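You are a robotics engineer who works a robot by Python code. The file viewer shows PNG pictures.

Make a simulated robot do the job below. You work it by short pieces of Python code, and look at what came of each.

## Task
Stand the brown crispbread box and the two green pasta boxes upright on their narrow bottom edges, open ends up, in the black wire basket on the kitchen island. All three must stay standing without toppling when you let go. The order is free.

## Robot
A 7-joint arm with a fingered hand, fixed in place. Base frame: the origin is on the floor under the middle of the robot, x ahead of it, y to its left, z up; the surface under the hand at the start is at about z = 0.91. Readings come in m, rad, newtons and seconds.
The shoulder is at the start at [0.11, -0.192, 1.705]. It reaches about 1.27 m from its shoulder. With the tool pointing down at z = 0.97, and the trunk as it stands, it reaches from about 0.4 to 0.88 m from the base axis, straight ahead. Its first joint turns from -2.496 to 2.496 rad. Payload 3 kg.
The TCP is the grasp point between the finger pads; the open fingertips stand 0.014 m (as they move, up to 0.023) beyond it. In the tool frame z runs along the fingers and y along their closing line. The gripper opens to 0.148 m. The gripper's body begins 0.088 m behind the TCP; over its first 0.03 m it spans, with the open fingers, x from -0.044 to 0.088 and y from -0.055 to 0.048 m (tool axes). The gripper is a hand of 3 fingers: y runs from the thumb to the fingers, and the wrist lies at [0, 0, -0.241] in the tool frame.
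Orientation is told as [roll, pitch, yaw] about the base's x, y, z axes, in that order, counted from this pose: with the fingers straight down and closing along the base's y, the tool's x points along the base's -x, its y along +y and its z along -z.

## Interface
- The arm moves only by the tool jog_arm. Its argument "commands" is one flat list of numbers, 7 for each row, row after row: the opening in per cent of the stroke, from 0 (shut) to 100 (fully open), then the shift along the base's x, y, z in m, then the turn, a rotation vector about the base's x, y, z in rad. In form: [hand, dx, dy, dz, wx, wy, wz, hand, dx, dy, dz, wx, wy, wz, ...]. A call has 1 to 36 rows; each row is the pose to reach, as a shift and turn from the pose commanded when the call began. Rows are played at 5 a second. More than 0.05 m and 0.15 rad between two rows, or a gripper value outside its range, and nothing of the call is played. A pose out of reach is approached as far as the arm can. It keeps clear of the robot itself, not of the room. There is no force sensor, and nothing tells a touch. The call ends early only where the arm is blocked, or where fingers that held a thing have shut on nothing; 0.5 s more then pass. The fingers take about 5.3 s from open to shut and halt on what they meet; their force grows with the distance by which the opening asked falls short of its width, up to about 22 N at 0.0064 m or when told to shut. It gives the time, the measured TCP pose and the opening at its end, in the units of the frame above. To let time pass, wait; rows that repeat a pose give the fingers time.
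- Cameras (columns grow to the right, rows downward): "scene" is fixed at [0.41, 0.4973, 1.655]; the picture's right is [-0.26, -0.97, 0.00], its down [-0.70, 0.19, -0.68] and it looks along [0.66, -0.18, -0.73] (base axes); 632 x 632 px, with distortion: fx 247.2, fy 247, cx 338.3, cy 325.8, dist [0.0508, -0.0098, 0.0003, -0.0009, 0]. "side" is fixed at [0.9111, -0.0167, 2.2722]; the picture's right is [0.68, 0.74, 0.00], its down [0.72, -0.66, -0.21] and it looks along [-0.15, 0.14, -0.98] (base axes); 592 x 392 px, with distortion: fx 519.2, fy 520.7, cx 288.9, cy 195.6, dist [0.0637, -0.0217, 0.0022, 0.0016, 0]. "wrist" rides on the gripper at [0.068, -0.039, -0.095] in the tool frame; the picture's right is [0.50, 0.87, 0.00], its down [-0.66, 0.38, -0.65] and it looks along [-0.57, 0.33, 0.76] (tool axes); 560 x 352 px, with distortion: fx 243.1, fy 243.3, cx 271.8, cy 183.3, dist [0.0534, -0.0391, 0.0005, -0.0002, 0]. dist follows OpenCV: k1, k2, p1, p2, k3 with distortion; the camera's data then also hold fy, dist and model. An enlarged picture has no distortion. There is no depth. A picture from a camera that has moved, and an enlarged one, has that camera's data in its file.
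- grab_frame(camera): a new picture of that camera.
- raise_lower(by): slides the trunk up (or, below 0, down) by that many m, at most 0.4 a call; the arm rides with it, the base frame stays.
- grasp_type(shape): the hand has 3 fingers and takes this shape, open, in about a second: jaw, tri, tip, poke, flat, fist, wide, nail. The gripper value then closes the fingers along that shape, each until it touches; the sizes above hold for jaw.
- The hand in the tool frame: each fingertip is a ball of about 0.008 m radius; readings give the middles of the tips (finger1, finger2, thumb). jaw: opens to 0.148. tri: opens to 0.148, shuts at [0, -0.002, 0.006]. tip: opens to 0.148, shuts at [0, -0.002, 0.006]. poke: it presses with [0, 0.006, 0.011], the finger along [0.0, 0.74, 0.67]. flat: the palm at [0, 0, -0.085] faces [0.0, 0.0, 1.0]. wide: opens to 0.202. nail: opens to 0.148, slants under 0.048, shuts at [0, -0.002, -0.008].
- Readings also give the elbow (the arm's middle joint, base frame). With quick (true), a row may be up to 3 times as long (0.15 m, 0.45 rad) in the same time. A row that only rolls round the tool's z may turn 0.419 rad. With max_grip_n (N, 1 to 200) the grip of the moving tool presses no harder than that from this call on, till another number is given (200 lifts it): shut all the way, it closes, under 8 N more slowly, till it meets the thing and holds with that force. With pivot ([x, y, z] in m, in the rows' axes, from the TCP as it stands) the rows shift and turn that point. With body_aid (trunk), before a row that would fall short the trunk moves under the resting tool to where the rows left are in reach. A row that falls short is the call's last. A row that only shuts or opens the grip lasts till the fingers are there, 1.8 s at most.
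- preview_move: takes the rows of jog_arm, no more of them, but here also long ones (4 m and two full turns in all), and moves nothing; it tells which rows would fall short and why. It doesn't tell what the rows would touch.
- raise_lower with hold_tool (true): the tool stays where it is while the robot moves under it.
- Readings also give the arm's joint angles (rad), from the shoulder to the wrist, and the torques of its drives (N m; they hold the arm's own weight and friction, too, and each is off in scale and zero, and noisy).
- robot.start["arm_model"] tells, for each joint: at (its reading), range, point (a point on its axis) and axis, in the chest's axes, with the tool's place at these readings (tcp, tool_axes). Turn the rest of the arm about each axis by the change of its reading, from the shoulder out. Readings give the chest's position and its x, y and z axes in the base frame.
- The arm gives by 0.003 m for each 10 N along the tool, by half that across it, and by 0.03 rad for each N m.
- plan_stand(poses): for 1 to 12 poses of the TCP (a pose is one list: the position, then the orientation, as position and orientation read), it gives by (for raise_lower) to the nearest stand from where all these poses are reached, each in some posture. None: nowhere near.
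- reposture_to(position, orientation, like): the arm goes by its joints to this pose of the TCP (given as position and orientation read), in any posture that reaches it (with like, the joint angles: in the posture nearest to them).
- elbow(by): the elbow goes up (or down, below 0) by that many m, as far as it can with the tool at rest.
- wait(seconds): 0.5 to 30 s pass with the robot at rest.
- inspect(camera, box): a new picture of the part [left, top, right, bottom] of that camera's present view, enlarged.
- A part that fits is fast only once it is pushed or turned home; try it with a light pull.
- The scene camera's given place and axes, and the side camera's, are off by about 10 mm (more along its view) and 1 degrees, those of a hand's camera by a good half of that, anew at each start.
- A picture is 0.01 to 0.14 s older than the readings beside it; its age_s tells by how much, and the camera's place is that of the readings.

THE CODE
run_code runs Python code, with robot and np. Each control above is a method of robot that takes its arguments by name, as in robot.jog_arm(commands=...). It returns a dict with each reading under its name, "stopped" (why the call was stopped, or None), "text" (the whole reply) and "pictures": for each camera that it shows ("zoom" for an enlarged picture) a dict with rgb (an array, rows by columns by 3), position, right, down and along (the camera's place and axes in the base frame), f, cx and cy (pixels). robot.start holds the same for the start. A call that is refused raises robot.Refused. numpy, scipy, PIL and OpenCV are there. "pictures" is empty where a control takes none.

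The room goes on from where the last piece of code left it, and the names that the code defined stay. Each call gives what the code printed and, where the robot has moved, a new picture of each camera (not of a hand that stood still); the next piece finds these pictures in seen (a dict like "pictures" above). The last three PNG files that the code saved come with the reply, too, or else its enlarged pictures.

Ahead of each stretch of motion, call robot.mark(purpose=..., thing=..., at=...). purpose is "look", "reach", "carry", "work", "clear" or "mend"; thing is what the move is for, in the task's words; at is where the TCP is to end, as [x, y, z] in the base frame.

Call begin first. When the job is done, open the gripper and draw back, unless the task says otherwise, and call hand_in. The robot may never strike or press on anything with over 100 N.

Request:
begin()

```text
The code runs in /workdir/runs/start0.
clock: 0.0
position: [0.9056, -0.012, 1.215]
orientation: [-0.001, 0.0, 0.001]
gripper_width: 0.148
shape: jaw
fingertips: [[0.0712, 0.0413, 0.0057], [-0.0703, 0.0412, 0.0057], [-0.0003, -0.0815, 0.0064]]
joint angles: [0.267, 0.572, -0.339, -0.028, 0.093, -0.524, -1.168]
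joint torques: [0.56, 21.76, 1.81, 5.35, 0.15, 0.34, 0.02]
elbow: [0.6682, -0.1085, 1.5666]
trunk travel left (down, up): [-0.823, 0.067]
chest position: [0.0054, -0.0011, 1.6208]
chest axes: [[1.0, 0.0, -0.0024], [0.0, 1.0, 0.001], [0.0024, -0.001, 1.0]]
at 0 s; pictures: scene, wrist, side
```

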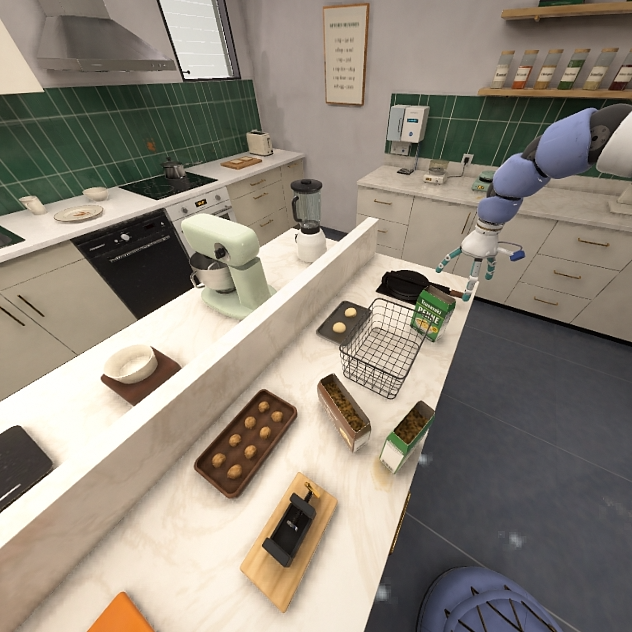

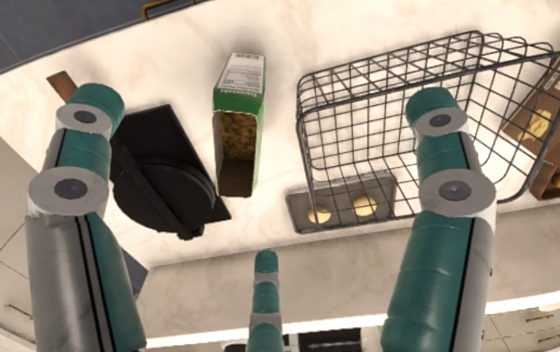

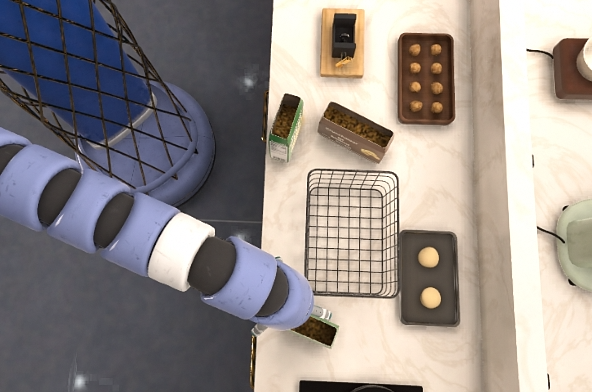

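```python
print(robot.start.keys())
print(robot.start['arm_model'])
from PIL import Image
for k,v in robot.start['pictures'].items():
    print(k,{a:(b if a!='rgb' else b.shape) for a,b in v.items()})
z1=robot.inspect(camera='side',box=[250,70,420,200])
z2=robot.inspect(camera='side',box=[250,240,420,370])
z3=robot.inspect(camera='scene',box=[300,270,480,490])
print(z1['text'])
print({a:(b if a!='rgb' else b.shape) for a,b in z1['pictures']['zoom'].items()})
```

```text
dict_keys(['stopped', 'text', 'clock', 'position', 'orientation', 'gripper_width', 'shape', 'fingertips', 'joint angles', 'joint torques', 'elbow', 'trunk travel left (down, up)', 'chest position', 'chest axes', 'pictures', 'arm_model'])
{'at': [0.26773, 0.57317, -0.33842, -0.02845, 0.09215, -0.52412, -1.16675], 'range': [[-2.46091, 2.46091], [-0.41888, 0.64577], [-0.62832, 0.62832], [-0.29671, 0.64577], [-2.86234, 2.86234], [-0.68068, 0.68068], [-3.00197, 3.00197]], 'point': [[0.1058, -0.1903, 0.0855], [0.2178, -0.2211, -0.0988], [0.3722, -0.2361, -0.0755], [0.6629, -0.1095, -0.0516], [0.7361, -0.0782, -0.0513], [0.8988, -0.009, -0.1593], [0.899, -0.0091, -0.2193]], 'axis': [[0.0024, -0.001, -1.0], [-0.7938, -2.8931, 0.0009], [0.2906, -0.0804, -1.9771], [1.5633, -3.6623, 0.3787], [0.9196, 0.3929, 0.0041], [1.1788, -2.7587, 0.0078], [0.0036, -0.0013, -1.0]], 'slides': [False, False, False, False, False, False, False], 'tcp': [0.8996, -0.0093, -0.4], 'tool_axes': [[-1.0, 0.0002, -0.0036], [0.0002, 1.0, -0.0013], [0.0036, -0.0013, -1.0]]}
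scene {'position': array([0.41  , 0.4973, 1.655 ]), 'right': array([-0.2609, -0.9654,  0.    ]), 'down': array([-0.705 ,  0.1905, -0.6831]), 'along': array([ 0.6595, -0.1782, -0.7303]), 'f': 247.2, 'cx': 338.3, 'cy': 325.8, 'fy': 247.0, 'dist': array([ 0.0508, -0.0098,  0.0003, -0.0009,  0.    ]), 'model': 'radial', 'age_s': 0.068, 'rgb': (632, 632, 3)}
wrist {'position': array([ 0.8392, -0.0516,  1.3096]), 'right': array([-5.002e-01,  8.659e-01,  1.000e-04]), 'down': array([0.6553, 0.3785, 0.6538]), 'along': array([ 0.566 ,  0.327 , -0.7567]), 'f': 243.1, 'cx': 271.8, 'cy': 183.3, 'fy': 243.3, 'dist': array([ 0.0534, -0.0391,  0.0005, -0.0002,  0.    ]), 'model': 'radial', 'age_s': 0.029, 'rgb': (352, 560, 3)}
side {'position': array([ 0.9111, -0.0167,  2.2722]), 'right': array([0.6764, 0.7365, 0.    ]), 'down': array([ 0.7206, -0.6617, -0.207 ]), 'along': array([-0.1524,  0.14  , -0.9784]), 'f': 519.2, 'cx': 288.9, 'cy': 195.6, 'fy': 520.7, 'dist': array([ 0.0637, -0.0217,  0.0022,  0.0016,  0.    ]), 'model': 'radial', 'age_s': 0.069, 'rgb': (392, 592, 3)}
3.03 times; it has an f, cx and cy of its own
{'position': array([ 0.9111, -0.0167,  2.2722]), 'right': array([0.6764, 0.7365, 0.    ]), 'down': array([ 0.7206, -0.6617, -0.207 ]), 'along': array([-0.1524,  0.14  , -0.9784]), 'f': 1575.3, 'cx': 157.1, 'cy': 379.1, 'age_s': 0.069, 'rgb': (393, 592, 3)}
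at 0 s; pictures: 002_zoom.png, 003_zoom.png, 004_zoom.png
```

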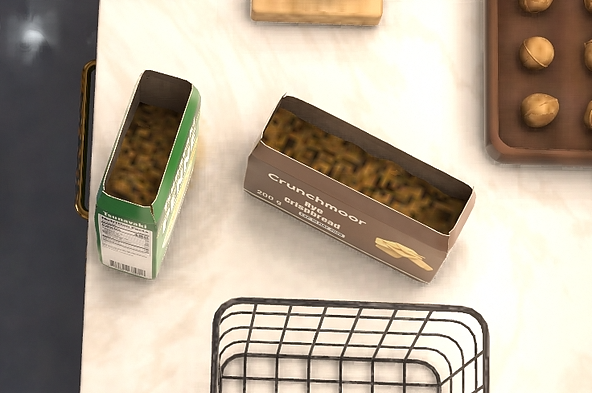

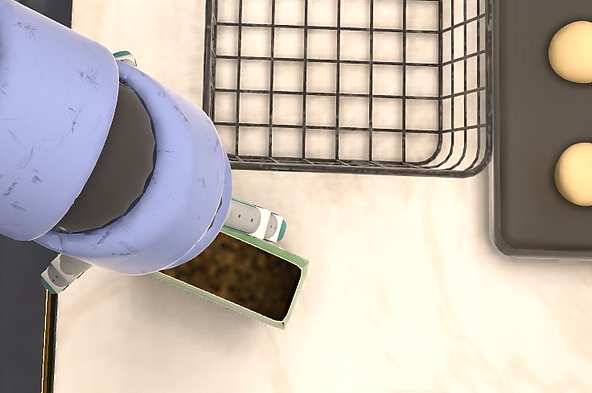

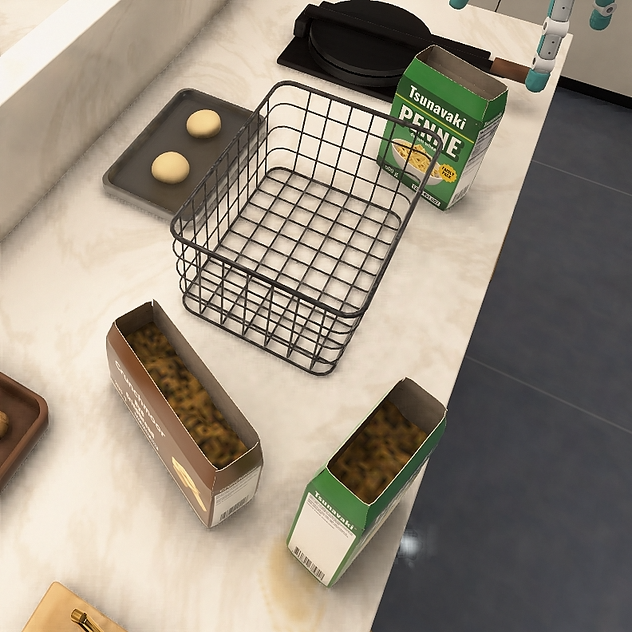

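```python
Z={}
def zoom(name,cam,box):
    r=robot.inspect(camera=cam,box=box)
    Z[name]=r['pictures']['zoom']
    print(name,r['text'].split('\n')[0], Z[name]['rgb'].shape)
    return Z[name]
Z['s1']=z1['pictures']['zoom'];Z['s2']=z2['pictures']['zoom'];Z['c1']=z3['pictures']['zoom']
zoom('cA','scene',[360,385,460,485])
zoom('cB','scene',[295,362,395,462])
zoom('cC','scene',[385,265,485,365])
```

```text
cA 6.40 times; it has an f, cx and cy of its own (632, 632, 3)
cB 6.34 times; it has an f, cx and cy of its own (632, 632, 3)
cC 6.33 times; it has an f, cx and cy of its own (632, 632, 3)
at 0 s; pictures: 005_zoom.png, 006_zoom.png, 007_zoom.png
```

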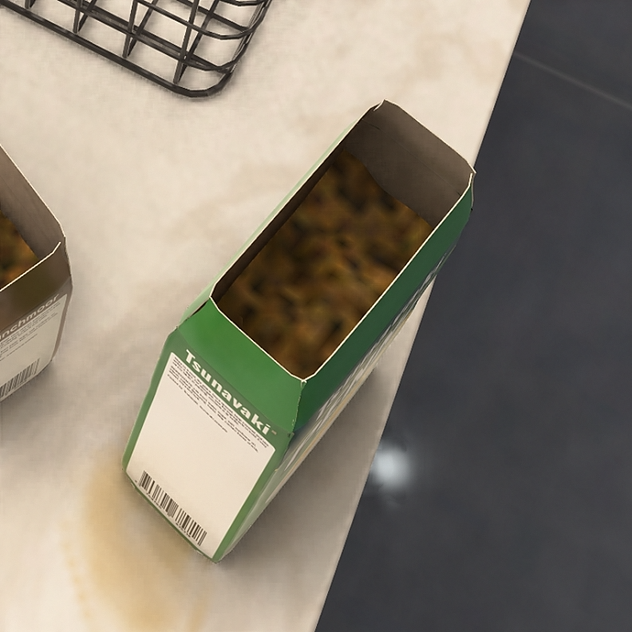

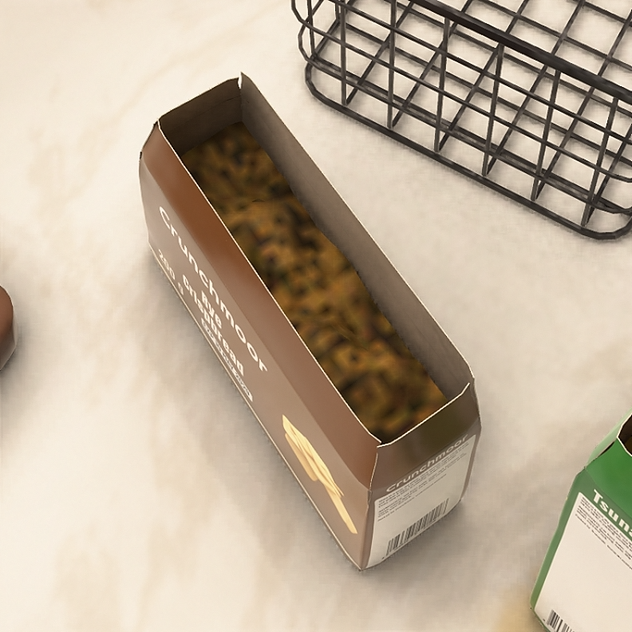

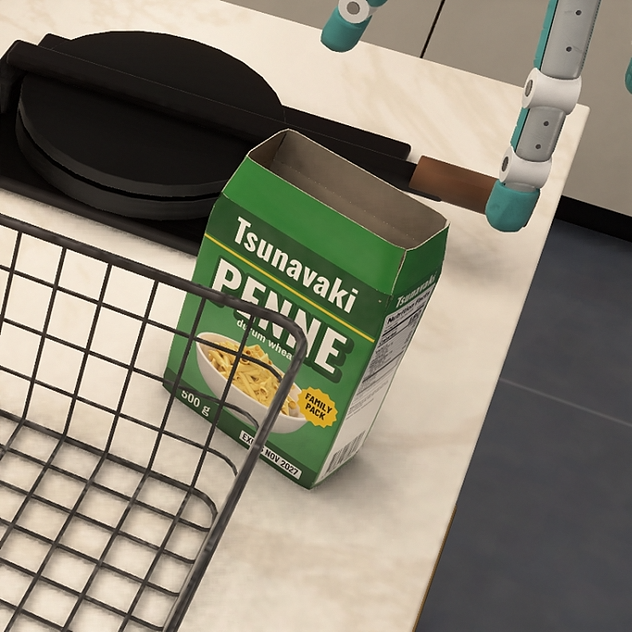

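```python
zoom('sA','side',[235,85,355,165])
zoom('sB','side',[297,92,417,172])
zoom('sK','side',[245,160,465,306])
```

```text
sA 4.93 times; it has an f, cx and cy of its own (393, 592, 3)
sB 4.93 times; it has an f, cx and cy of its own (393, 592, 3)
sK 2.71 times; it has an f, cx and cy of its own (393, 592, 3)
at 0 s; pictures: 008_zoom.png, 009_zoom.png, 010_zoom.png
```

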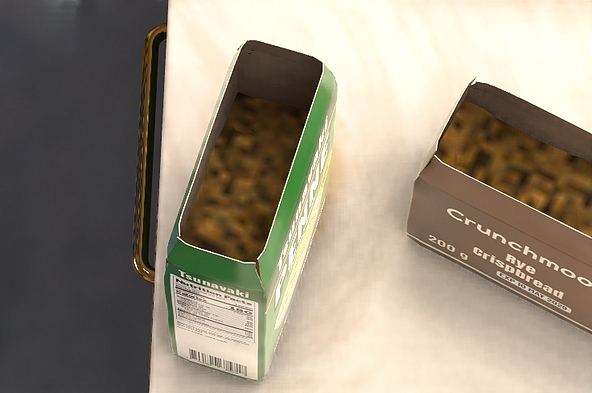

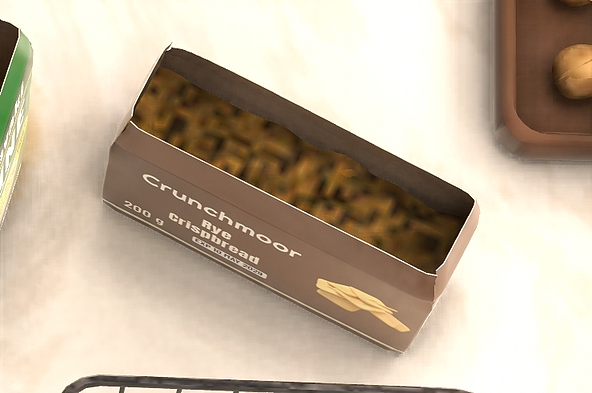

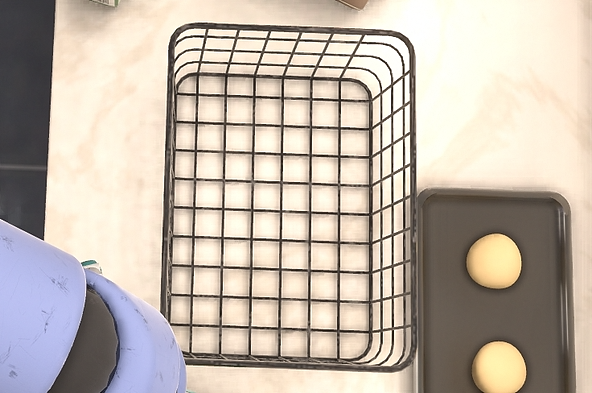

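```python
zoom('wC','wrist',[110,40,380,210])
zoom('wK','wrist',[260,20,560,250])
zoom('cK','scene',[325,285,445,405])
```

```text
wC 2.08 times; it has an f, cx and cy of its own (350, 560, 3)
wK 1.45 times; it has an f, cx and cy of its own (350, 560, 3)
cK 5.29 times; it has an f, cx and cy of its own (632, 632, 3)
at 0 s; pictures: 011_zoom.png, 012_zoom.png, 013_zoom.png
```

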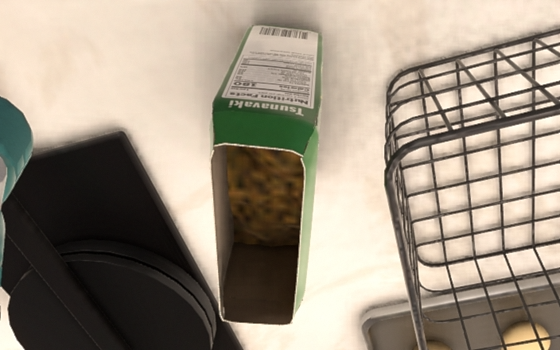

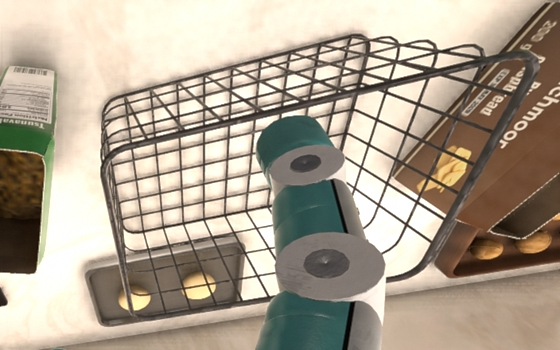

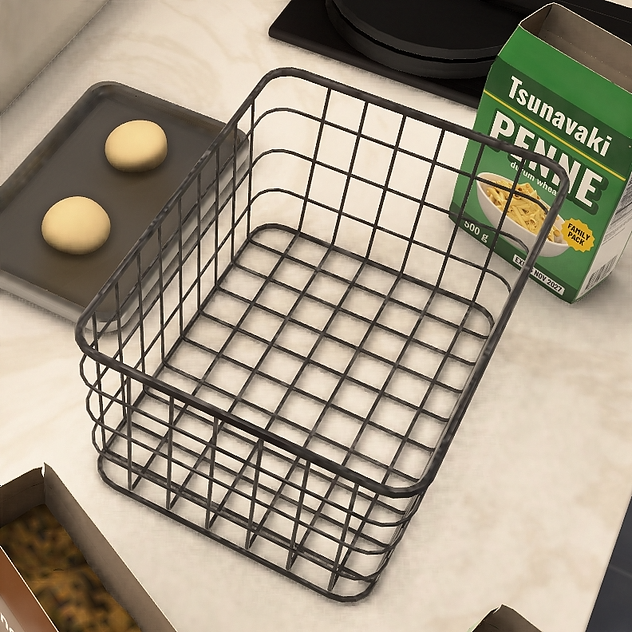

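```python
import cv2
np.set_printoptions(precision=4,suppress=True,linewidth=150)
def ray(p,uv):
    u,v=uv
    if 'dist' in p:
        K=np.array([[p['f'],0,p['cx']],[0,p['fy'],p['cy']],[0,0,1]])
        x,y=cv2.undistortPoints(np.array([[[u,v]]],float),K,np.array(p['dist']))[0,0]
    else:
        x=(u-p['cx'])/p['f'];y=(v-p['cy'])/p['f']
    d=x*np.array(p['right'])+y*np.array(p['down'])+np.array(p['along'])
    return np.array(p['position']),d/np.linalg.norm(d)
def onz(p,uv,z):
    o,d=ray(p,uv);return o+d*(z-o[2])/d[2]
def tri(obs):
    A=np.zeros((3,3));b=np.zeros(3);R=[]
    for n,uv in obs:
        o,d=ray(Z[n] if isinstance(n,str) else n,uv);M=np.eye(3)-np.outer(d,d);A+=M;b+=M@o;R.append((o,M))
    x=np.linalg.solve(A,b)
    return x,[round(float(np.linalg.norm(M@(x-o))),4) for o,M in R]
def proj(p,X):
    X=np.atleast_2d(X)-np.array(p['position'])
    c=np.stack([X@np.array(p['right']),X@np.array(p['down']),X@np.array(p['along'])],1)
    if 'dist' in p:
        K=np.array([[p['f'],0,p['cx']],[0,p['fy'],p['cy']],[0,0,1]])
        return cv2.projectPoints(c,np.zeros(3),np.zeros(3),K,np.array(p['dist']))[0][:,0]
    return np.stack([p['cx']+p['f']*c[:,0]/c[:,2],p['cy']+p['f']*c[:,1]/c[:,2]],1)
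OBS={
'A1':[('cA',(212,296)),('sA',(323,62))],
'A2':[('cA',(304,381)),('sA',(245,41))],
'A3':[('cA',(474,170)),('sA',(178,236))],
'A4':[('cA',(383,100)),('sA',(257,263))],
'B1':[('cB',(159,120)),('sB',(476,201))],
'B2':[('cB',(241,75)),('sB',(437,275))],
'B3':[('cB',(473,380)),('sB',(131,121))],
'B4':[('cB',(380,445)),('sB',(169,44))],
'C1':[('cC',(247,155)),('s2',(305,265)),('wC',(294,322))],
'C2':[('cC',(288,128)),('s2',(283,325)),('wC',(223,320))],
'C3':[('cC',(449,222)),('wC',(214,146))],
'C4':[('cC',(406,250)),('wC',(303,157))],
}
for k,o in OBS.items(): print(k,*tri(o))
print('bottoms')
for n,uv in [('cA',(123,466)),('cA',(216,562)),('sA',(173,353)),('sA',(261,382)),('cB',(362,571)),('cB',(461,502)),('cB',(149,245)),('sB',(103,203)),('sB',(402,353)),('cC',(310,490)),('cC',(163,385)),('cC',(358,452)),('wC',(252,26)),('wC',(322,32))]:
    print(n,uv,onz(Z[n],uv,0.91))
```

```text
A1 [0.5734 0.3307 1.109 ] [0.0001, 0.0001]
A2 [0.54   0.3114 1.107 ] [0.0008, 0.0008]
A3 [0.5908 0.2205 1.1062] [0.0, 0.0]
A4 [0.6251 0.239  1.1044] [0.0008, 0.0008]
B1 [0.7766 0.4542 1.0425] [0.0033, 0.0033]
B2 [0.7906 0.413  1.0409] [0.0033, 0.0033]
B3 [0.6291 0.3577 1.0425] [0.0009, 0.0009]
B4 [0.6133 0.4004 1.0451] [0.0001, 0.0001]
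C1 [1.0133 0.027  1.1029] [0.0105, 0.0053, 0.0073]
C2 [ 1.0321 -0.01    1.1016] [0.0111, 0.0037, 0.008]
C3 [ 0.9362 -0.053   1.1002] [0.0111, 0.0111]
C4 [ 0.9219 -0.0178  1.1004] [0.0109, 0.0109]
bottoms
cA (123, 466) [0.5762 0.3362 0.91  ]
cA (216, 562) [0.5318 0.3124 0.91  ]
sA (173, 353) [0.5852 0.2129 0.91  ]
sA (261, 382) [0.6303 0.2375 0.91  ]
cB (362, 571) [0.6086 0.4033 0.91  ]
cB (461, 502) [0.6246 0.3512 0.91  ]
cB (149, 245) [0.7839 0.462  0.91  ]
sB (103, 203) [0.6239 0.3541 0.91  ]
sB (402, 353) [0.7986 0.4161 0.91  ]
cC (310, 490) [ 0.9011 -0.0157  0.91  ]
cC (163, 385) [1.005  0.0315 0.91  ]
cC (358, 452) [ 0.9207 -0.0604  0.91  ]
wC (252, 26) [ 0.9478 -0.0566  0.91  ]
wC (322, 32) [ 0.9262 -0.0114  0.91  ]
at 0 s; pictures: none, as the robot has not moved
```

```python
zoom('cH','scene',[425,205,535,315])
zoom('sH','side',[240,250,360,345])
zoom('wH','wrist',[0,0,560,352])
```

```text
cH 5.83 times; it has an f, cx and cy of its own (632, 632, 3)
sH 4.18 times; it has an f, cx and cy of its own (393, 592, 3)
wH 0.90 times; it has an f, cx and cy of its own (350, 560, 3)
at 0 s; pictures: 014_zoom.png, 015_zoom.png, 016_zoom.png
```

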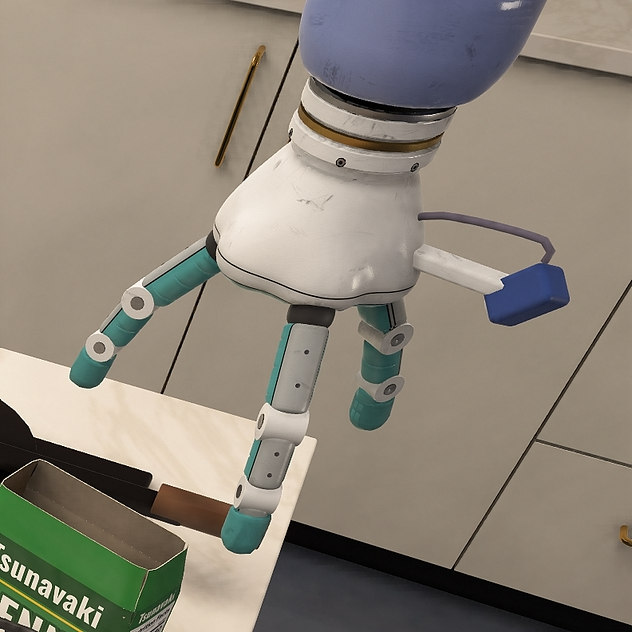

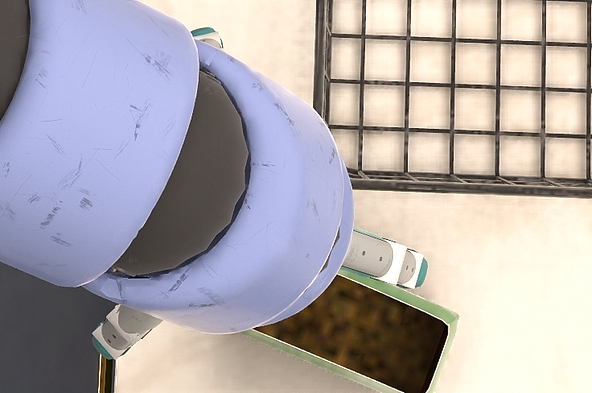

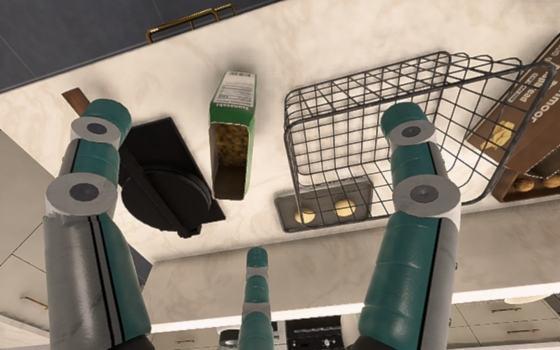

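```python
zoom('sK1','side',[298,162,408,235])
zoom('sK2','side',[298,230,408,303])
zoom('wK1','wrist',[285,45,425,133])
```

```text
sK1 5.40 times; it has an f, cx and cy of its own (393, 592, 3)
sK2 5.41 times; it has an f, cx and cy of its own (393, 592, 3)
wK1 4.03 times; it has an f, cx and cy of its own (350, 560, 3)
at 0 s; pictures: 017_zoom.png, 018_zoom.png, 019_zoom.png
```

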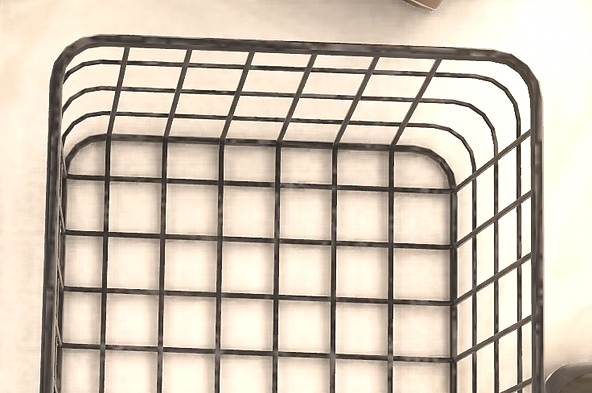

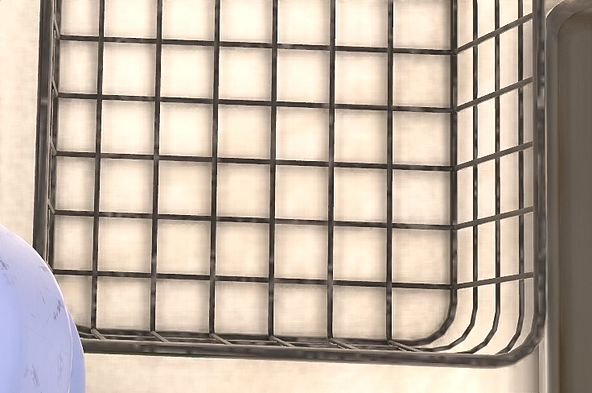

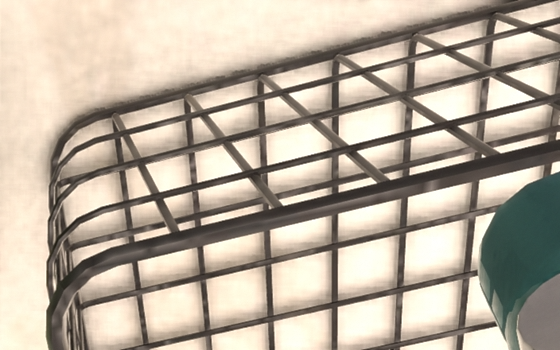

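```python
zoom('wK2','wrist',[280,130,450,237])
zoom('wK3','wrist',[420,20,560,108])
zoom('wC2','wrist',[160,100,320,200])
```

```text
wK2 3.28 times; it has an f, cx and cy of its own (350, 560, 3)
wK3 3.45 times; it has an f, cx and cy of its own (350, 560, 3)
wC2 3.52 times; it has an f, cx and cy of its own (350, 560, 3)
at 0 s; pictures: 020_zoom.png, 021_zoom.png, 022_zoom.png
```

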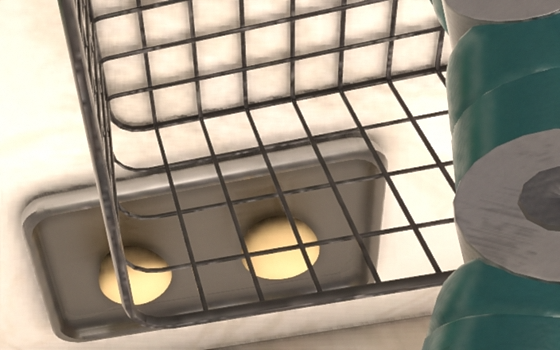

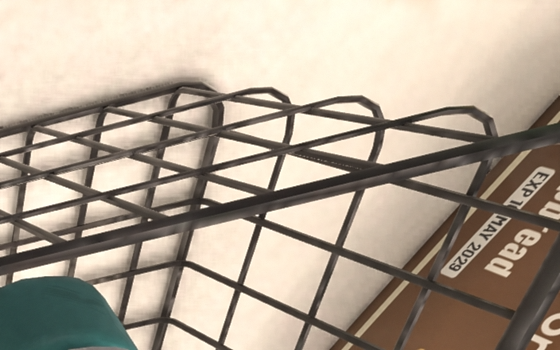

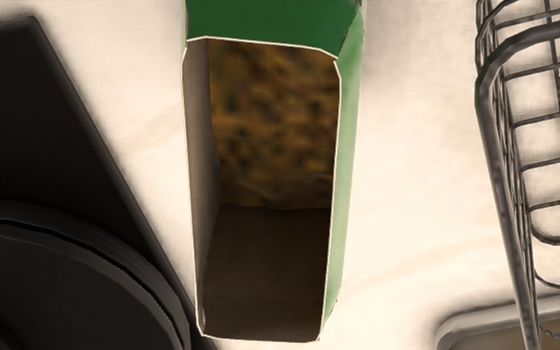

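```python
from scipy.optimize import least_squares
from scipy.spatial.transform import Rotation as Rot
R0=np.diag([-1.,1,-1])
def toolR(o): return Rot.from_euler('xyz',o).as_matrix()@R0
st=robot.start
tips=np.array(st['position'])+np.array(st['fingertips'])@toolR(st['orientation']).T
for n in ['cH','sH','wH']: print(n,proj(Z[n],tips).round(0).tolist())
def corr(p,c):
    # c: shift and rotation in the camera's own axes
    M=np.stack([p['right'],p['down'],p['along']],1)
    q=dict(p);q['position']=np.array(p['position'])+M@c[:3]
    M2=M@Rot.from_rotvec(c[3:]).as_matrix()
    q['right'],q['down'],q['along']=M2.T
    return q
# basket marks: (level, i or '+'/'-', j or '+'/'-')
KO=[('sK1',(108,138),0,'-',-2.5),('sK1',(392,148),0,'-',2.5),('sK1',(107,178),0,-4,-2.5),('sK1',(391,189),0,-4,2.5),('sK1',(103,348),0,-1,-2.5),('sK1',(390,357),0,-1,2.5),
('sK1',(128,41),1,'-',-2.5),('sK1',(441,54),1,'-',2.5),('sK1',(453,191),0,-4,'+'),('sK1',(452,359),0,-1,'+'),('sK1',(536,124),1,-4,'+'),('sK1',(539,316),1,-1,'+'),
('sK2',(95,273),0,4,-2.5),('sK2',(389,285),0,4,2.5),('sK2',(452,287),0,4,'+'),('sK2',(541,274),1,4,'+'),('sK2',(430,357),1,'+',2.5),('sK2',(111,346),1,'+',-2.5),('sK2',(388,343),0,'+',2.5),('sK2',(94,331),0,'+',-2.5),
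('cK',(330,86),1,'+',2.5),('cK',(527,158),1,'+',-2.5),('cK',(126,373),1,'-',2.5),('cK',(359,483),1,'-',-2.5),('cK',(131,497),0,'-',2.5),('cK',(333,597),0,'-',-2.5),('cK',(298,233),0,'+',2.5),('cK',(473,303),0,'+',-2.5),('cK',(253,95),1,4,'+'),
('wK1',(113,113),0,4,'-'),('wK1',(261,73),0,2,'-'),('wK1',(415,32),0,0,'-'),('wK1',(494,12),0,-1,'-'),('wK1',(180,241),1,4,'-'),('wK1',(285,215),1,3,'-'),('wK1',(503,163),1,1,'-'),
('wK2',(155,126),0,4,'+'),('wK2',(247,108),0,2,'+'),('wK2',(388,80),0,-1,'+'),('wK2',(207,315),1,4,'+'),('wK2',(322,297),1,2,'+'),('wK2',(441,279),1,0,'+'),('wK3',(178,88),0,-4,'-')]
def kpt(k,l,i,j):
    cx,cy,th,a0,b0,a1,b1,pu,pv,z0,z1=k
    a,b,z=(a1,b1,z1) if l else (a0,b0,z0)
    u=a if i=='+' else -a if i=='-' else i*pu
    v=b if j=='+' else -b if j=='-' else j*pv
    return np.array([cx+u*np.cos(th)-v*np.sin(th),cy+u*np.sin(th)+v*np.cos(th),z])
TO=[('cH',(243,533),0,4),('cH',(86,373),1,4),('cH',(368,412),2,4),('wH',(402,122),0,4),('wH',(257,256),1,2),('wH',(110,118),2,4),('sH',(412,270),1,4),('sH',(109,341),2,4)]
# boxes: (x,y,th); dims: L,W,Lt,Wt,H ; corner signs along, across
BC={'A1':(-1,1),'A2':(-1,-1),'A3':(1,-1),'A4':(1,1),'B1':(1,1),'B2':(1,-1),'B3':(-1,-1),'B4':(-1,1),'C1':(1,1),'C2':(1,-1),'C3':(-1,-1),'C4':(-1,1)}
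BOT=[('A1','cA',(123,466)),('A2','cA',(216,562)),('A3','sA',(173,353)),('A4','sA',(261,382)),('B4','cB',(362,571)),('B3','cB',(461,502)),('B1','cB',(149,245)),('B3','sB',(103,203)),('B2','sB',(402,353)),('C4','cC',(310,490)),('C1','cC',(163,385)),('C3','cC',(358,452)),('C3','wC',(252,26)),('C4','wC',(322,32))]
def bpt(pose,d,s,top,zt):
    L,W=(d[2],d[3]) if top else (d[0],d[1]);u=s[0]*L/2;v=s[1]*W/2;th=pose[2]
    return np.array([pose[0]+u*np.cos(th)-v*np.sin(th),pose[1]+u*np.sin(th)+v*np.cos(th),zt+(d[4] if top else 0)])
def unpack(x):
    return dict(c=x[0:6],s=x[6:12],w=x[12:18]),x[18:29],dict(A=x[29:32],B=x[32:35],C=x[35:38]),dict(A=x[38:43],C=x[38:43],B=x[43:48]),x[48]
def res(x,show=False):
    C,k,P,D,zt=unpack(x);r=[]
    cam={n:corr(Z[n],C[n[0]]) for n in Z}
    def add(n,uv,X,s,lab):
        e=proj(cam[n],X)[0]-uv;r.extend(e/s)
        if show and np.abs(e).max()>2.5: print(lab,n,e.round(1))
    for n,uv,l,i,j in KO: add(n,uv,kpt(k,l,i,j),1.5,(l,i,j))
    for n,uv,t,s in TO: add(n,uv,tips[t],s,'tip%d'%t)
    for key,o in OBS.items():
        for n,uv in o: add(n,uv,bpt(P[key[0]],D[key[0]],BC[key],1,zt),2.5,key)
    for key,n,uv in BOT: add(n,uv,bpt(P[key[0]],D[key[0]],BC[key],0,zt),3,key+'b')
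    for n,f in [('c',1),('s',1),('w',.55)]:
        r.extend(C[n]/(f*np.array([.007,.007,.012,.012,.012,.012])))
    r.append((k[9]-zt-0.003)/0.001);r.append((zt-0.91)/0.004)
    return np.array(r)
x0=np.r_[np.zeros(18),0.83,0.19,-0.743,.137,.095,.152,.107,.028,.028,.913,1.05, .582,.275,-1.057, .70,.406,.325, .975,-.014,.436, .115,.05,.105,.04,.195, .185,.058,.172,.045,.133,.91]
sol=least_squares(res,x0,loss='soft_l1');res(sol.x,True)
CC,KB,PB,DB,ZT=unpack(sol.x)
print(CC);print('basket',KB,np.degrees(KB[2]));print({n:(p,np.degrees(p[2])) for n,p in PB.items()});print(DB,ZT)
print('sd',np.sqrt(np.diag(np.linalg.inv(sol.jac.T@sol.jac)))[18:])
```

```text
cH [[222.0, 518.0], [68.0, 355.0], [346.0, 395.0]]
sH [[213.0, 50.0], [412.0, 269.0], [123.0, 337.0]]
wH [[421.0, 103.0], [264.0, 254.0], [110.0, 104.0]]
(0, '-', -2.5) sK1 [ 0.1 -8.2]
(0, '-', 2.5) sK1 [-0.5 -8.3]
(1, '-', -2.5) sK1 [ 0.3 -3.8]
(1, '-', 2.5) sK1 [ 2.3 -5.8]
(0, -4, '+') sK1 [-6.1  0.2]
(0, -1, '+') sK1 [-4.9  1.5]
(1, -4, '+') sK1 [-7.1  3.3]
(1, -1, '+') sK1 [-8.7 -0.8]
(0, 4, -2.5) sK2 [1.  2.6]
(0, 4, '+') sK2 [-3.9  0.9]
(1, 4, '+') sK2 [-7.6  2. ]
(1, '+', 2.5) sK2 [14.7 -0.9]
(0, '+', 2.5) sK2 [ 2.5 -3.6]
(1, '+', -2.5) cK [-3.7 -4. ]
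(1, '-', -2.5) cK [-0.3 -3. ]
(0, '-', -2.5) cK [-4.9 -0.5]
(1, 4, '+') cK [5.3 0.4]
(0, 4, '-') wK1 [ 2.8 -2.9]
tip0 cH [3.  2.8]
tip1 cH [2.9 0.2]
tip0 wH [-1.   2.5]
tip1 wH [3.1 0.4]
tip2 wH [9.7 5.2]
tip1 sH [-7.4  0.4]
tip2 sH [0.2 3.1]
A3 sA [-1.   2.6]
B4 sB [3.7 1.1]
C1 s2 [-4.1  7. ]
C2 wC [ 3.3 -0.2]
C3 wC [2.4 5.5]
C4 cC [2.8 0.6]
B4b cB [ 3.8 -0.2]
B3b cB [ 3.1 -1.9]
B1b cB [7.3 2.3]
C4b cC [3.6 0.2]
C3b cC [ 3.3 -1. ]
C4b wC [0.6 2.8]
{'c': array([-0.0056,  0.0033,  0.0049,  0.0164, -0.0047, -0.0029]), 's': array([-0.0005, -0.0007,  0.0264, -0.0047,  0.0083,  0.0107]), 'w': array([ 0.0013, -0.0067, -0.0108, -0.0052,  0.0079, -0.0048])}
basket [ 0.8893  0.2069 -0.7893  0.1349  0.0959  0.1445  0.1062  0.0276  0.0276  0.9172  1.0589] -45.222529163025925
{'A': (array([ 0.5957,  0.2789, -1.0652]), np.float64(-61.03123773026323)), 'B': (array([0.7165, 0.4093, 0.3199]), np.float64(18.327506108801938)), 'C': (array([ 0.9803, -0.0105,  0.435 ]), np.float64(24.925691679117968))}
{'A': array([0.1153, 0.05  , 0.1046, 0.0388, 0.1873]), 'C': array([0.1153, 0.05  , 0.1046, 0.0388, 0.1873]), 'B': array([0.1824, 0.0544, 0.1705, 0.0446, 0.1227])} 0.913767696729206
sd [0.0017 0.0023 0.0059 0.0013 0.001  0.0014 0.0011 0.0003 0.0003 0.0033 0.0021 0.0033 0.0033 0.0083 0.0031 0.004  0.0077 0.0016 0.0013 0.0121 0.0018
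 0.0013 0.0012 0.0007 0.0022 0.0024 0.0022 0.0018 0.001  0.002  0.0033]
at 0 s; pictures: none, as the robot has not moved
```

```python
def kpt(k,l,i,j):
    cx,cy,th,a0,b0,a1,b1,pu,pv,z0,z1,du,dv,du1,dv1=k
    a,b,z=(a1,b1,z1) if l else (a0,b0,z0)
    if l: du,dv=du1,dv1
    u=a if i=='+' else -a if i=='-' else i*pu+du
    v=b if j=='+' else -b if j=='-' else j*pv+dv
    return np.array([cx+u*np.cos(th)-v*np.sin(th),cy+u*np.sin(th)+v*np.cos(th),z])
def unpack(x):
    return dict(c=x[0:6],s=x[6:12],w=x[12:18]),np.r_[x[18:29],x[49:53]],dict(A=x[29:32],B=x[32:35],C=x[35:38]),dict(A=x[38:43],C=x[38:43],B=x[43:48]),x[48]
sol=least_squares(res,np.r_[sol.x[:49],0,0,0,0],loss='soft_l1');res(sol.x,True)
CC,KB,PB,DB,ZT=unpack(sol.x)
print(CC);print('basket',KB,np.degrees(KB[2]));print({n:(p,np.degrees(p[2])) for n,p in PB.items()});print(DB,ZT)
print('sd',np.sqrt(np.diag(np.linalg.inv(sol.jac.T@sol.jac)))[18:])
cam=lambda n:corr(Z[n],CC[n[0]])
# fold line of the flaps
for key,n,uv in [('A2','cA',(292,434)),('A1','cA',(174,330)),('C4','cC',(390,296)),('C1','cC',(218,196)),('B4','cB',(371,489)),('B3','cB',(480,420)),('B1','cB',(140,153))]:
    X=bpt(PB[key[0]],DB[key[0]],BC[key],0,ZT);o,d=ray(cam(n),uv);t=(X[:2]-o[:2])@d[:2]/(d[:2]@d[:2]);print(key,'fold z',o[2]+t*d[2])
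```

```text
(1, '+', 2.5) sK2 [11.1  1.4]
(1, '+', -2.5) cK [-1.2 -2.6]
(1, '-', 2.5) cK [3.5 0.7]
(0, '-', -2.5) cK [-4.9 -1.5]
tip1 cH [ 2.6 -0.7]
tip1 sH [-4.6 -1.5]
tip2 sH [4.9 0. ]
B1 cB [-2.9  0.4]
B4 sB [3.  2.3]
C1 s2 [-2.2  3.3]
C1 wC [-2.2  2.9]
C2 s2 [-0.4 -3.7]
A3b sA [1.5 3. ]
B4b cB [ 4.5 -0. ]
B1b cB [7.9 2.7]
B2b sB [-2.1  2.5]
{'c': array([-0.0038,  0.0031,  0.0003,  0.0137, -0.0078, -0.0051]), 's': array([-0.0041,  0.004 ,  0.0178,  0.0005,  0.0095,  0.0084]), 'w': array([ 0.0032, -0.0054, -0.0073, -0.0031,  0.0101, -0.0018])}
basket [ 0.8918  0.2097 -0.7902  0.135   0.0954  0.1452  0.1059  0.0278  0.0278  0.9142  1.0567 -0.0028 -0.0047 -0.0026 -0.0055] -45.27394818085321
{'A': (array([ 0.5921,  0.279 , -1.0628]), np.float64(-60.89449871170266)), 'B': (array([0.713 , 0.4105, 0.3244]), np.float64(18.58433941772587)), 'C': (array([ 0.9786, -0.0086,  0.4282]), np.float64(24.53598293652921))}
{'A': array([0.114 , 0.0501, 0.1046, 0.0389, 0.1903]), 'C': array([0.114 , 0.0501, 0.1046, 0.0389, 0.1903]), 'B': array([0.1832, 0.0533, 0.1713, 0.0448, 0.1253])} 0.9121987910897765
sd [0.0016 0.0021 0.0053 0.0011 0.0008 0.0012 0.0008 0.0002 0.0002 0.0028 0.0018 0.003  0.0029 0.008  0.0029 0.0035 0.0073 0.0014 0.0011 0.0106 0.0017
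 0.0013 0.001  0.0007 0.002  0.0022 0.002  0.0016 0.001  0.002  0.0028 0.0005 0.0006 0.0005 0.0006]
A2 fold z 1.0731383200262856
A1 fold z 1.068632675136405
C4 fold z 1.0751442872498644
C1 fold z 1.072276384170239
B4 fold z 1.0102187176891373
B3 fold z 1.0053017561045468
B1 fold z 1.0056749540052718
at 0 s; pictures: none, as the robot has not moved
```

```python
th=KB[2];U=np.array([np.cos(th),np.sin(th),0]);V=np.array([-np.sin(th),np.cos(th),0]);K0=np.array([KB[0],KB[1],0])
def kb(u,v,z): return K0+u*U+v*V+np.array([0,0,z])
def ydir(a): return np.array([-np.sin(a),np.cos(a),0])
G={n:np.array([PB[n][0],PB[n][1],z])+0.011*ydir(PB[n][2]) for n,z in [('A',1.068),('B',1.003),('C',1.068)]}
PL={'C':kb(.063,-.029,1.073),'B':kb(-.02,.049,1.008),'A':kb(-.063,-.029,1.073)}
poses=[]
for n in 'CBA':
    for p,a in [(G[n],PB[n][2]),(PL[n],th)]:
        for dz in (0,.19): poses.append([*(p+[0,0,dz]),0,0,a])
poses=[[float(v) for v in p] for p in poses]
print(np.array(poses))
r=robot.plan_stand(poses=poses);print(r['text'])
for i in range(0,12,2): print(i,robot.plan_stand(poses=poses[i:i+2])['text'])
p0=np.array(st['position'])
rows=[]
for i in [0,1,3,2,3,5,4,5,7,6,7,9,8,9,11,10,11]:
    p=poses[i];rows+=[100,*(np.array(p[:3])-p0),0,0,p[5]]
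print(robot.preview_move(commands=[float(v) for v in rows])['text'])
# finger joints
Rt=toolR(st['orientation'])
for lab,uv in [('pip',(137,302)),('dip',(99,347)),('mcp',(212,245))]:
    o,d=ray(cam('cH'),uv);o=Rt.T@(o-p0);d=Rt.T@d
    nrm=np.array([0.5,0.866,0]);off=0.0 if lab=='mcp' else 0.009
    t=(off-o@nrm)/(d@nrm);X=o+t*d;print(lab,X@np.array([-.866,.5,0]),X[2])
```

```text
[[ 0.9741  0.0014  1.068   0.      0.      0.4282]
 [ 0.9741  0.0014  1.258   0.      0.      0.4282]
 [ 0.9155  0.1445  1.073   0.      0.     -0.7902]
 [ 0.9155  0.1445  1.263   0.      0.     -0.7902]
 [ 0.7095  0.4209  1.003   0.      0.      0.3244]
 [ 0.7095  0.4209  1.193   0.      0.      0.3244]
 [ 0.9125  0.2584  1.008   0.      0.     -0.7902]
 [ 0.9125  0.2584  1.198   0.      0.     -0.7902]
 [ 0.6017  0.2843  1.068   0.      0.     -1.0628]
 [ 0.6017  0.2843  1.258   0.      0.     -1.0628]
 [ 0.8269  0.2341  1.073   0.      0.     -0.7902]
 [ 0.8269  0.2341  1.263   0.      0.     -0.7902]]
by: None
0 by: None
2 by: None
4 by: None
6 by: None
8 by: None
10 by: -0.1
would fall short: row 1, 2, 3, 4, 5, 6, 7, 8, 9, 10, 11, 12, 13, 14, 15, 16 (row 1: the arm can't take that pose from this posture; short by 0.099 m and 0.262 rad; another posture of the arm reaches the last pose; with body_aid the robot looks for a place from which the rows are in reach)
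fingertips at the last pose, as now bent (base frame): [[0.804, 0.315, 1.259], [0.904, 0.214, 1.259], [0.767, 0.178, 1.259]]
pip 0.06626446220930154 -0.047296925882992835
dip 0.07742946645691515 -0.015839660382358955
mcp 0.0440017283540007 -0.08404413572161529
at 0 s; pictures: scene, wrist, side
```

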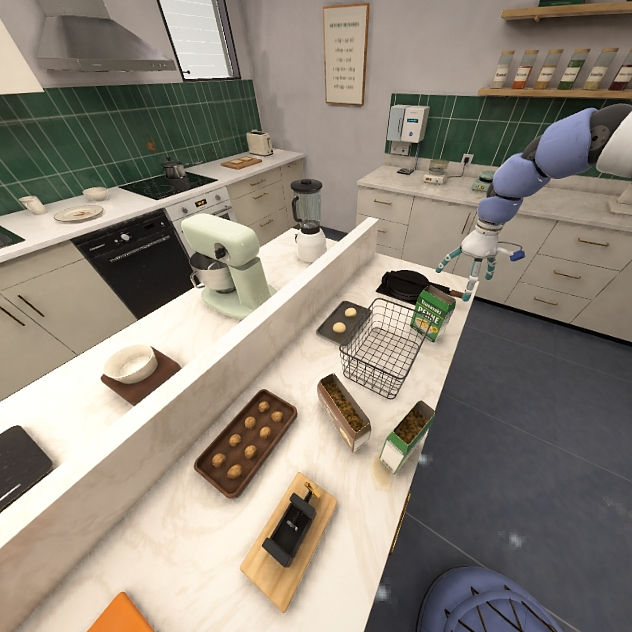

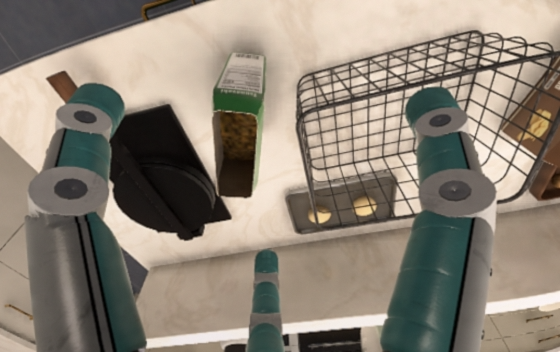

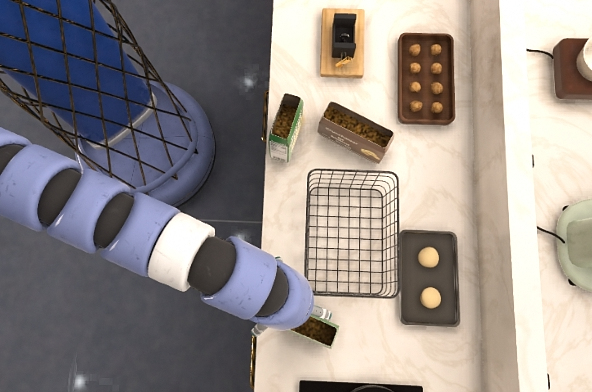

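```python
import time
t0=time.time()
for i in range(12): print(i,np.round(poses[i],3),robot.plan_stand(poses=[poses[i]])['text'])
print(time.time()-t0)
am=robot.start['arm_model']
q0=np.array(am['at']);RG=np.array(am['range']);PT=np.array(am['point']);AX=np.array(am['axis'])
CH=np.array(st['chest position']);CA=np.array(st['chest axes']).T
def fk(q,dz=0):
    R=np.eye(3);t=np.zeros(3)
    for i in range(7):
        Ri=Rot.from_rotvec(AX[i]*(q[i]-q0[i])).as_matrix()
        t=t+R@(PT[i]-Ri@PT[i]);R=R@Ri
    return CH+[0,0,dz]+CA@(R@np.array(am['tcp'])+t),CA@R@np.array(am['tool_axes']).T
print(fk(q0))
def ik(p,R,dz=0,qs=None,free=False):
    qs=q0 if qs is None else qs
    def f(x):
        pp,RR=fk(x[:7],dz+(x[7] if free else 0))
        return np.r_[(pp-p)*10,Rot.from_matrix(RR@R.T).as_rotvec()*3,(x[:7]-qs)*0.005,x[7]*0.01]
    s=least_squares(f,np.r_[np.clip(qs,RG[:,0]+1e-4,RG[:,1]-1e-4),0],bounds=(np.r_[RG[:,0],-.8],np.r_[RG[:,1],.067]))
    return s.x,np.linalg.norm(s.fun[:3])/10,np.linalg.norm(s.fun[3:6])/3
for p in poses:
    print(*ik(np.array(p[:3]),toolR(p[3:]),free=True))
```

```text
0 [0.974 0.001 1.068 0.    0.    0.428] by: None
1 [0.974 0.001 1.258 0.    0.    0.428] by: None
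2 [ 0.916  0.145  1.073  0.     0.    -0.79 ] by: None
3 [ 0.916  0.145  1.263  0.     0.    -0.79 ] by: None
4 [0.71  0.421 1.003 0.    0.    0.324] by: None
5 [0.71  0.421 1.193 0.    0.    0.324] by: None
6 [ 0.913  0.258  1.008  0.     0.    -0.79 ] by: None
7 [ 0.913  0.258  1.198  0.     0.    -0.79 ] by: None
8 [ 0.602  0.284  1.068  0.     0.    -1.063] by: 0.0
9 [ 0.602  0.284  1.258  0.     0.    -1.063] by: None
10 [ 0.827  0.234  1.073  0.     0.    -0.79 ] by: -0.3
11 [ 0.827  0.234  1.263  0.     0.    -0.79 ] by: -0.1
2.7312047481536865
(array([ 0.904 , -0.01  ,  1.2186]), array([[-1.    ,  0.0002,  0.0012],
       [ 0.0002,  1.    , -0.0003],
       [-0.0012, -0.0003, -1.    ]]))
[-0.1227  0.5331 -0.0484  0.0933  0.0029 -0.6487 -1.7784 -0.2126] 0.010020450657155707 0.026790020100661612
[-0.1227  0.5331 -0.0484  0.0933  0.0029 -0.6487 -1.7784 -0.0226] 0.010020327243917502 0.026790533939575478
[-0.2984  0.5331 -0.0484  0.0933  0.0029 -0.6554 -0.3842 -0.2075] 0.002393696243977489 0.00640191279551077
[-0.2985  0.5332 -0.0484  0.0933  0.0029 -0.6555 -0.3842 -0.0175] 0.0023937046973481384 0.006401864230905308
[-0.4907  0.5081 -0.2019  0.0836 -0.0191 -0.6209 -1.0066 -0.2128] 2.4136208111646355e-06 6.544335661832948e-06
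[-0.4637  0.5284 -0.2197  0.0821  0.0064 -0.6374 -0.9899 -0.0635] 2.0288500725158006e-06 5.554658238109674e-06
[-0.4144  0.5332 -0.0484  0.0933  0.0029 -0.6299 -0.2684 -0.2734] 0.03122051727943506 0.08321158974615443
[-0.4144  0.5332 -0.0484  0.0933  0.0029 -0.6299 -0.2684 -0.0834] 0.03122047213240206 0.08321177862008229
[-0.3211  0.6458 -0.35   -0.2369  0.2922 -0.3099  0.3013 -0.1021] 8.040400360569237e-07 6.835391829961671e-06
[-0.8168  0.6458  0.0732 -0.2648 -0.0685 -0.293   0.2159  0.067 ] 0.0028267428117605296 0.0034854727579911923
[-0.168   0.4348 -0.2508  0.1195 -0.1308 -0.6039 -0.1573 -0.0359] 4.657883373580344e-07 3.28012094454414e-06
[-0.1817  0.5977 -0.2353 -0.0312  0.1004 -0.5482 -0.1309 -0.0113] 4.773808749843014e-07 3.2637370028374415e-06
at 0 s; pictures: scene, wrist, side
```

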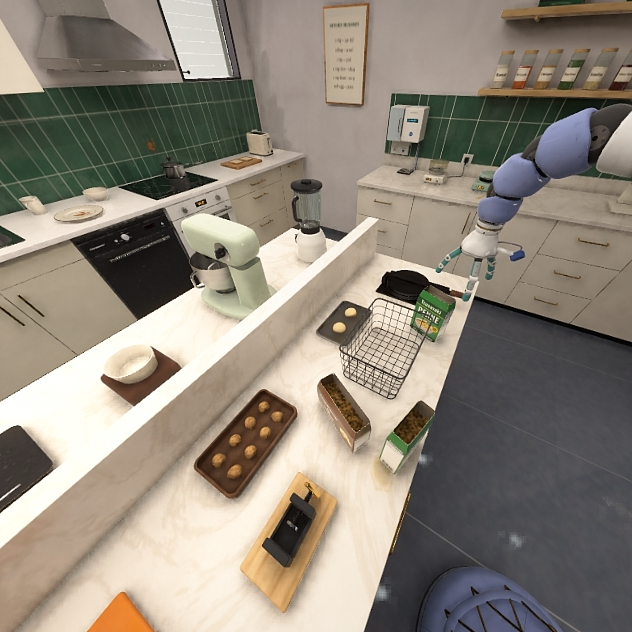

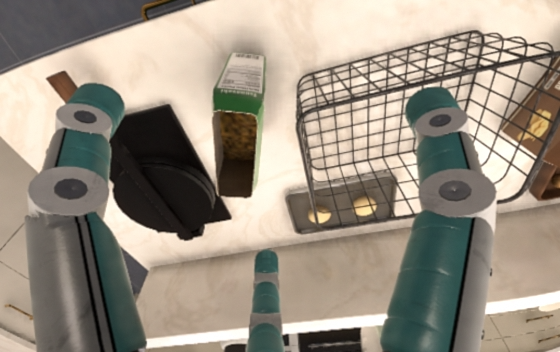

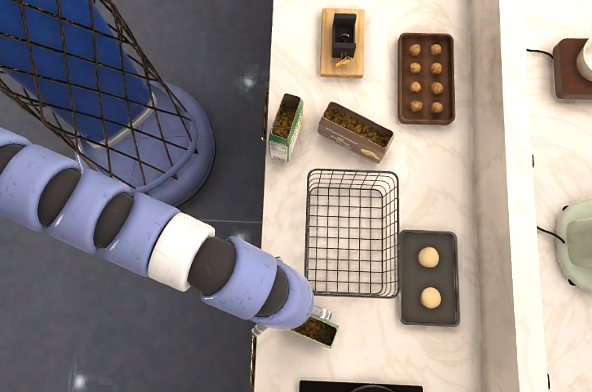

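```python
SH=np.array([0.111,-0.1914,0])
Rcur=toolR(st['orientation'])
def prev(seq,p_from=None,R_from=None,**kw):
    p_from=p0 if p_from is None else p_from;R_from=Rcur if R_from is None else R_from
    rows=[]
    for p,R in seq: rows+=[100,*(np.array(p)-p_from),*Rot.from_matrix(R@R_from.T).as_rotvec()]
    return robot.preview_move(commands=[float(v) for v in rows],**kw)
a=0.22
for z in [1.05,1.1,1.15,1.2,1.25,1.3,1.35,1.4,1.45,1.5,1.6]:
    seq=[(SH+[d*np.cos(a),d*np.sin(a),z],R0) for d in np.arange(0.79,0.8901,0.005)]
    r=prev(seq);print(z,r['text'].split('\n')[0][:230])
print(r.keys())
```

```text
1.05 would fall short: row 8, 9, 10, 11, 12, 13, 14, 15, 16, 17, 18, 19, 20, 21 (row 8: the arm can't take that pose from this posture; short by 0.006 m and 0.0 rad; no clear posture reaches the last pose from here; it does with the to
1.1 would fall short: row 10, 11, 12, 13, 14, 15, 16, 17, 18, 19, 20, 21 (row 10: the arm can't take that pose from this posture; short by 0.003 m and 0.0 rad; no clear posture reaches the last pose from here; it does with the tool tu
1.15 would fall short: row 12, 13, 14, 15, 16, 17, 18, 19, 20, 21 (row 12: the arm can't take that pose from this posture; short by 0.005 m and 0.0 rad; no clear posture reaches the last pose from here; it does with the tool turned by 
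1.2 would fall short: row 13, 14, 15, 16, 17, 18, 19, 20, 21 (row 13: the arm can't take that pose from this posture; short by 0.004 m and 0.0 rad; no clear posture reaches the last pose from here; it does with the tool turned by [0.1
1.25 would fall short: row 14, 15, 16, 17, 18, 19, 20, 21 (row 14: the arm can't take that pose from this posture; short by 0.006 m and 0.0 rad; no clear posture reaches the last pose from here; it does with the tool turned by [0.192, 
1.3 would fall short: row 14, 15, 16, 17, 18, 19, 20, 21 (row 14: the arm can't take that pose from this posture; short by 0.007 m and 0.0 rad; no clear posture reaches the last pose from here; it does with the tool turned by [0.192, 
1.35 would fall short: row 13, 14, 15, 16, 17, 18, 19, 20, 21 (row 13: the arm can't take that pose from this posture; short by 0.005 m and 0.0 rad; no clear posture reaches the last pose from here; it does with the tool turned by [0.1
1.4 would fall short: row 12, 13, 14, 15, 16, 17, 18, 19, 20, 21 (row 12: joint 2 at its end (1 is at the shoulder); short by 0.007 m and 0.0 rad; no clear posture reaches the last pose from here; it does with the tool turned by [0.19
1.45 would fall short: row 10, 11, 12, 13, 14, 15, 16, 17, 18, 19, 20, 21 (row 10: joint 2, 6 at its end (1 is at the shoulder); short by 0.007 m and 0.0 rad; no clear posture reaches the last pose from here; it does with the tool turn
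1.5 would fall short: row 1, 2, 3, 4, 5, 6, 7, 8, 9, 10, 11, 12, 13, 14, 15, 16, 17, 18, 19, 20, 21 (row 1: joint 2, 6 at its end (1 is at the shoulder); short by 0.034 m and 0.0 rad; no clear posture reaches the last pose from here; 
1.6 would fall short: row 1, 2, 3, 4, 5, 6, 7, 8, 9, 10, 11, 12, 13, 14, 15, 16, 17, 18, 19, 20, 21 (row 1: joint 2, 6 at its end (1 is at the shoulder); short by 0.132 m and 0.0 rad; no clear posture reaches the last pose from here; 
dict_keys(['stopped', 'text', 'would fall short', 'fingertips at the last pose, as now bent (base frame)', 'pictures'])
at 0 s; pictures: scene, wrist, side
```

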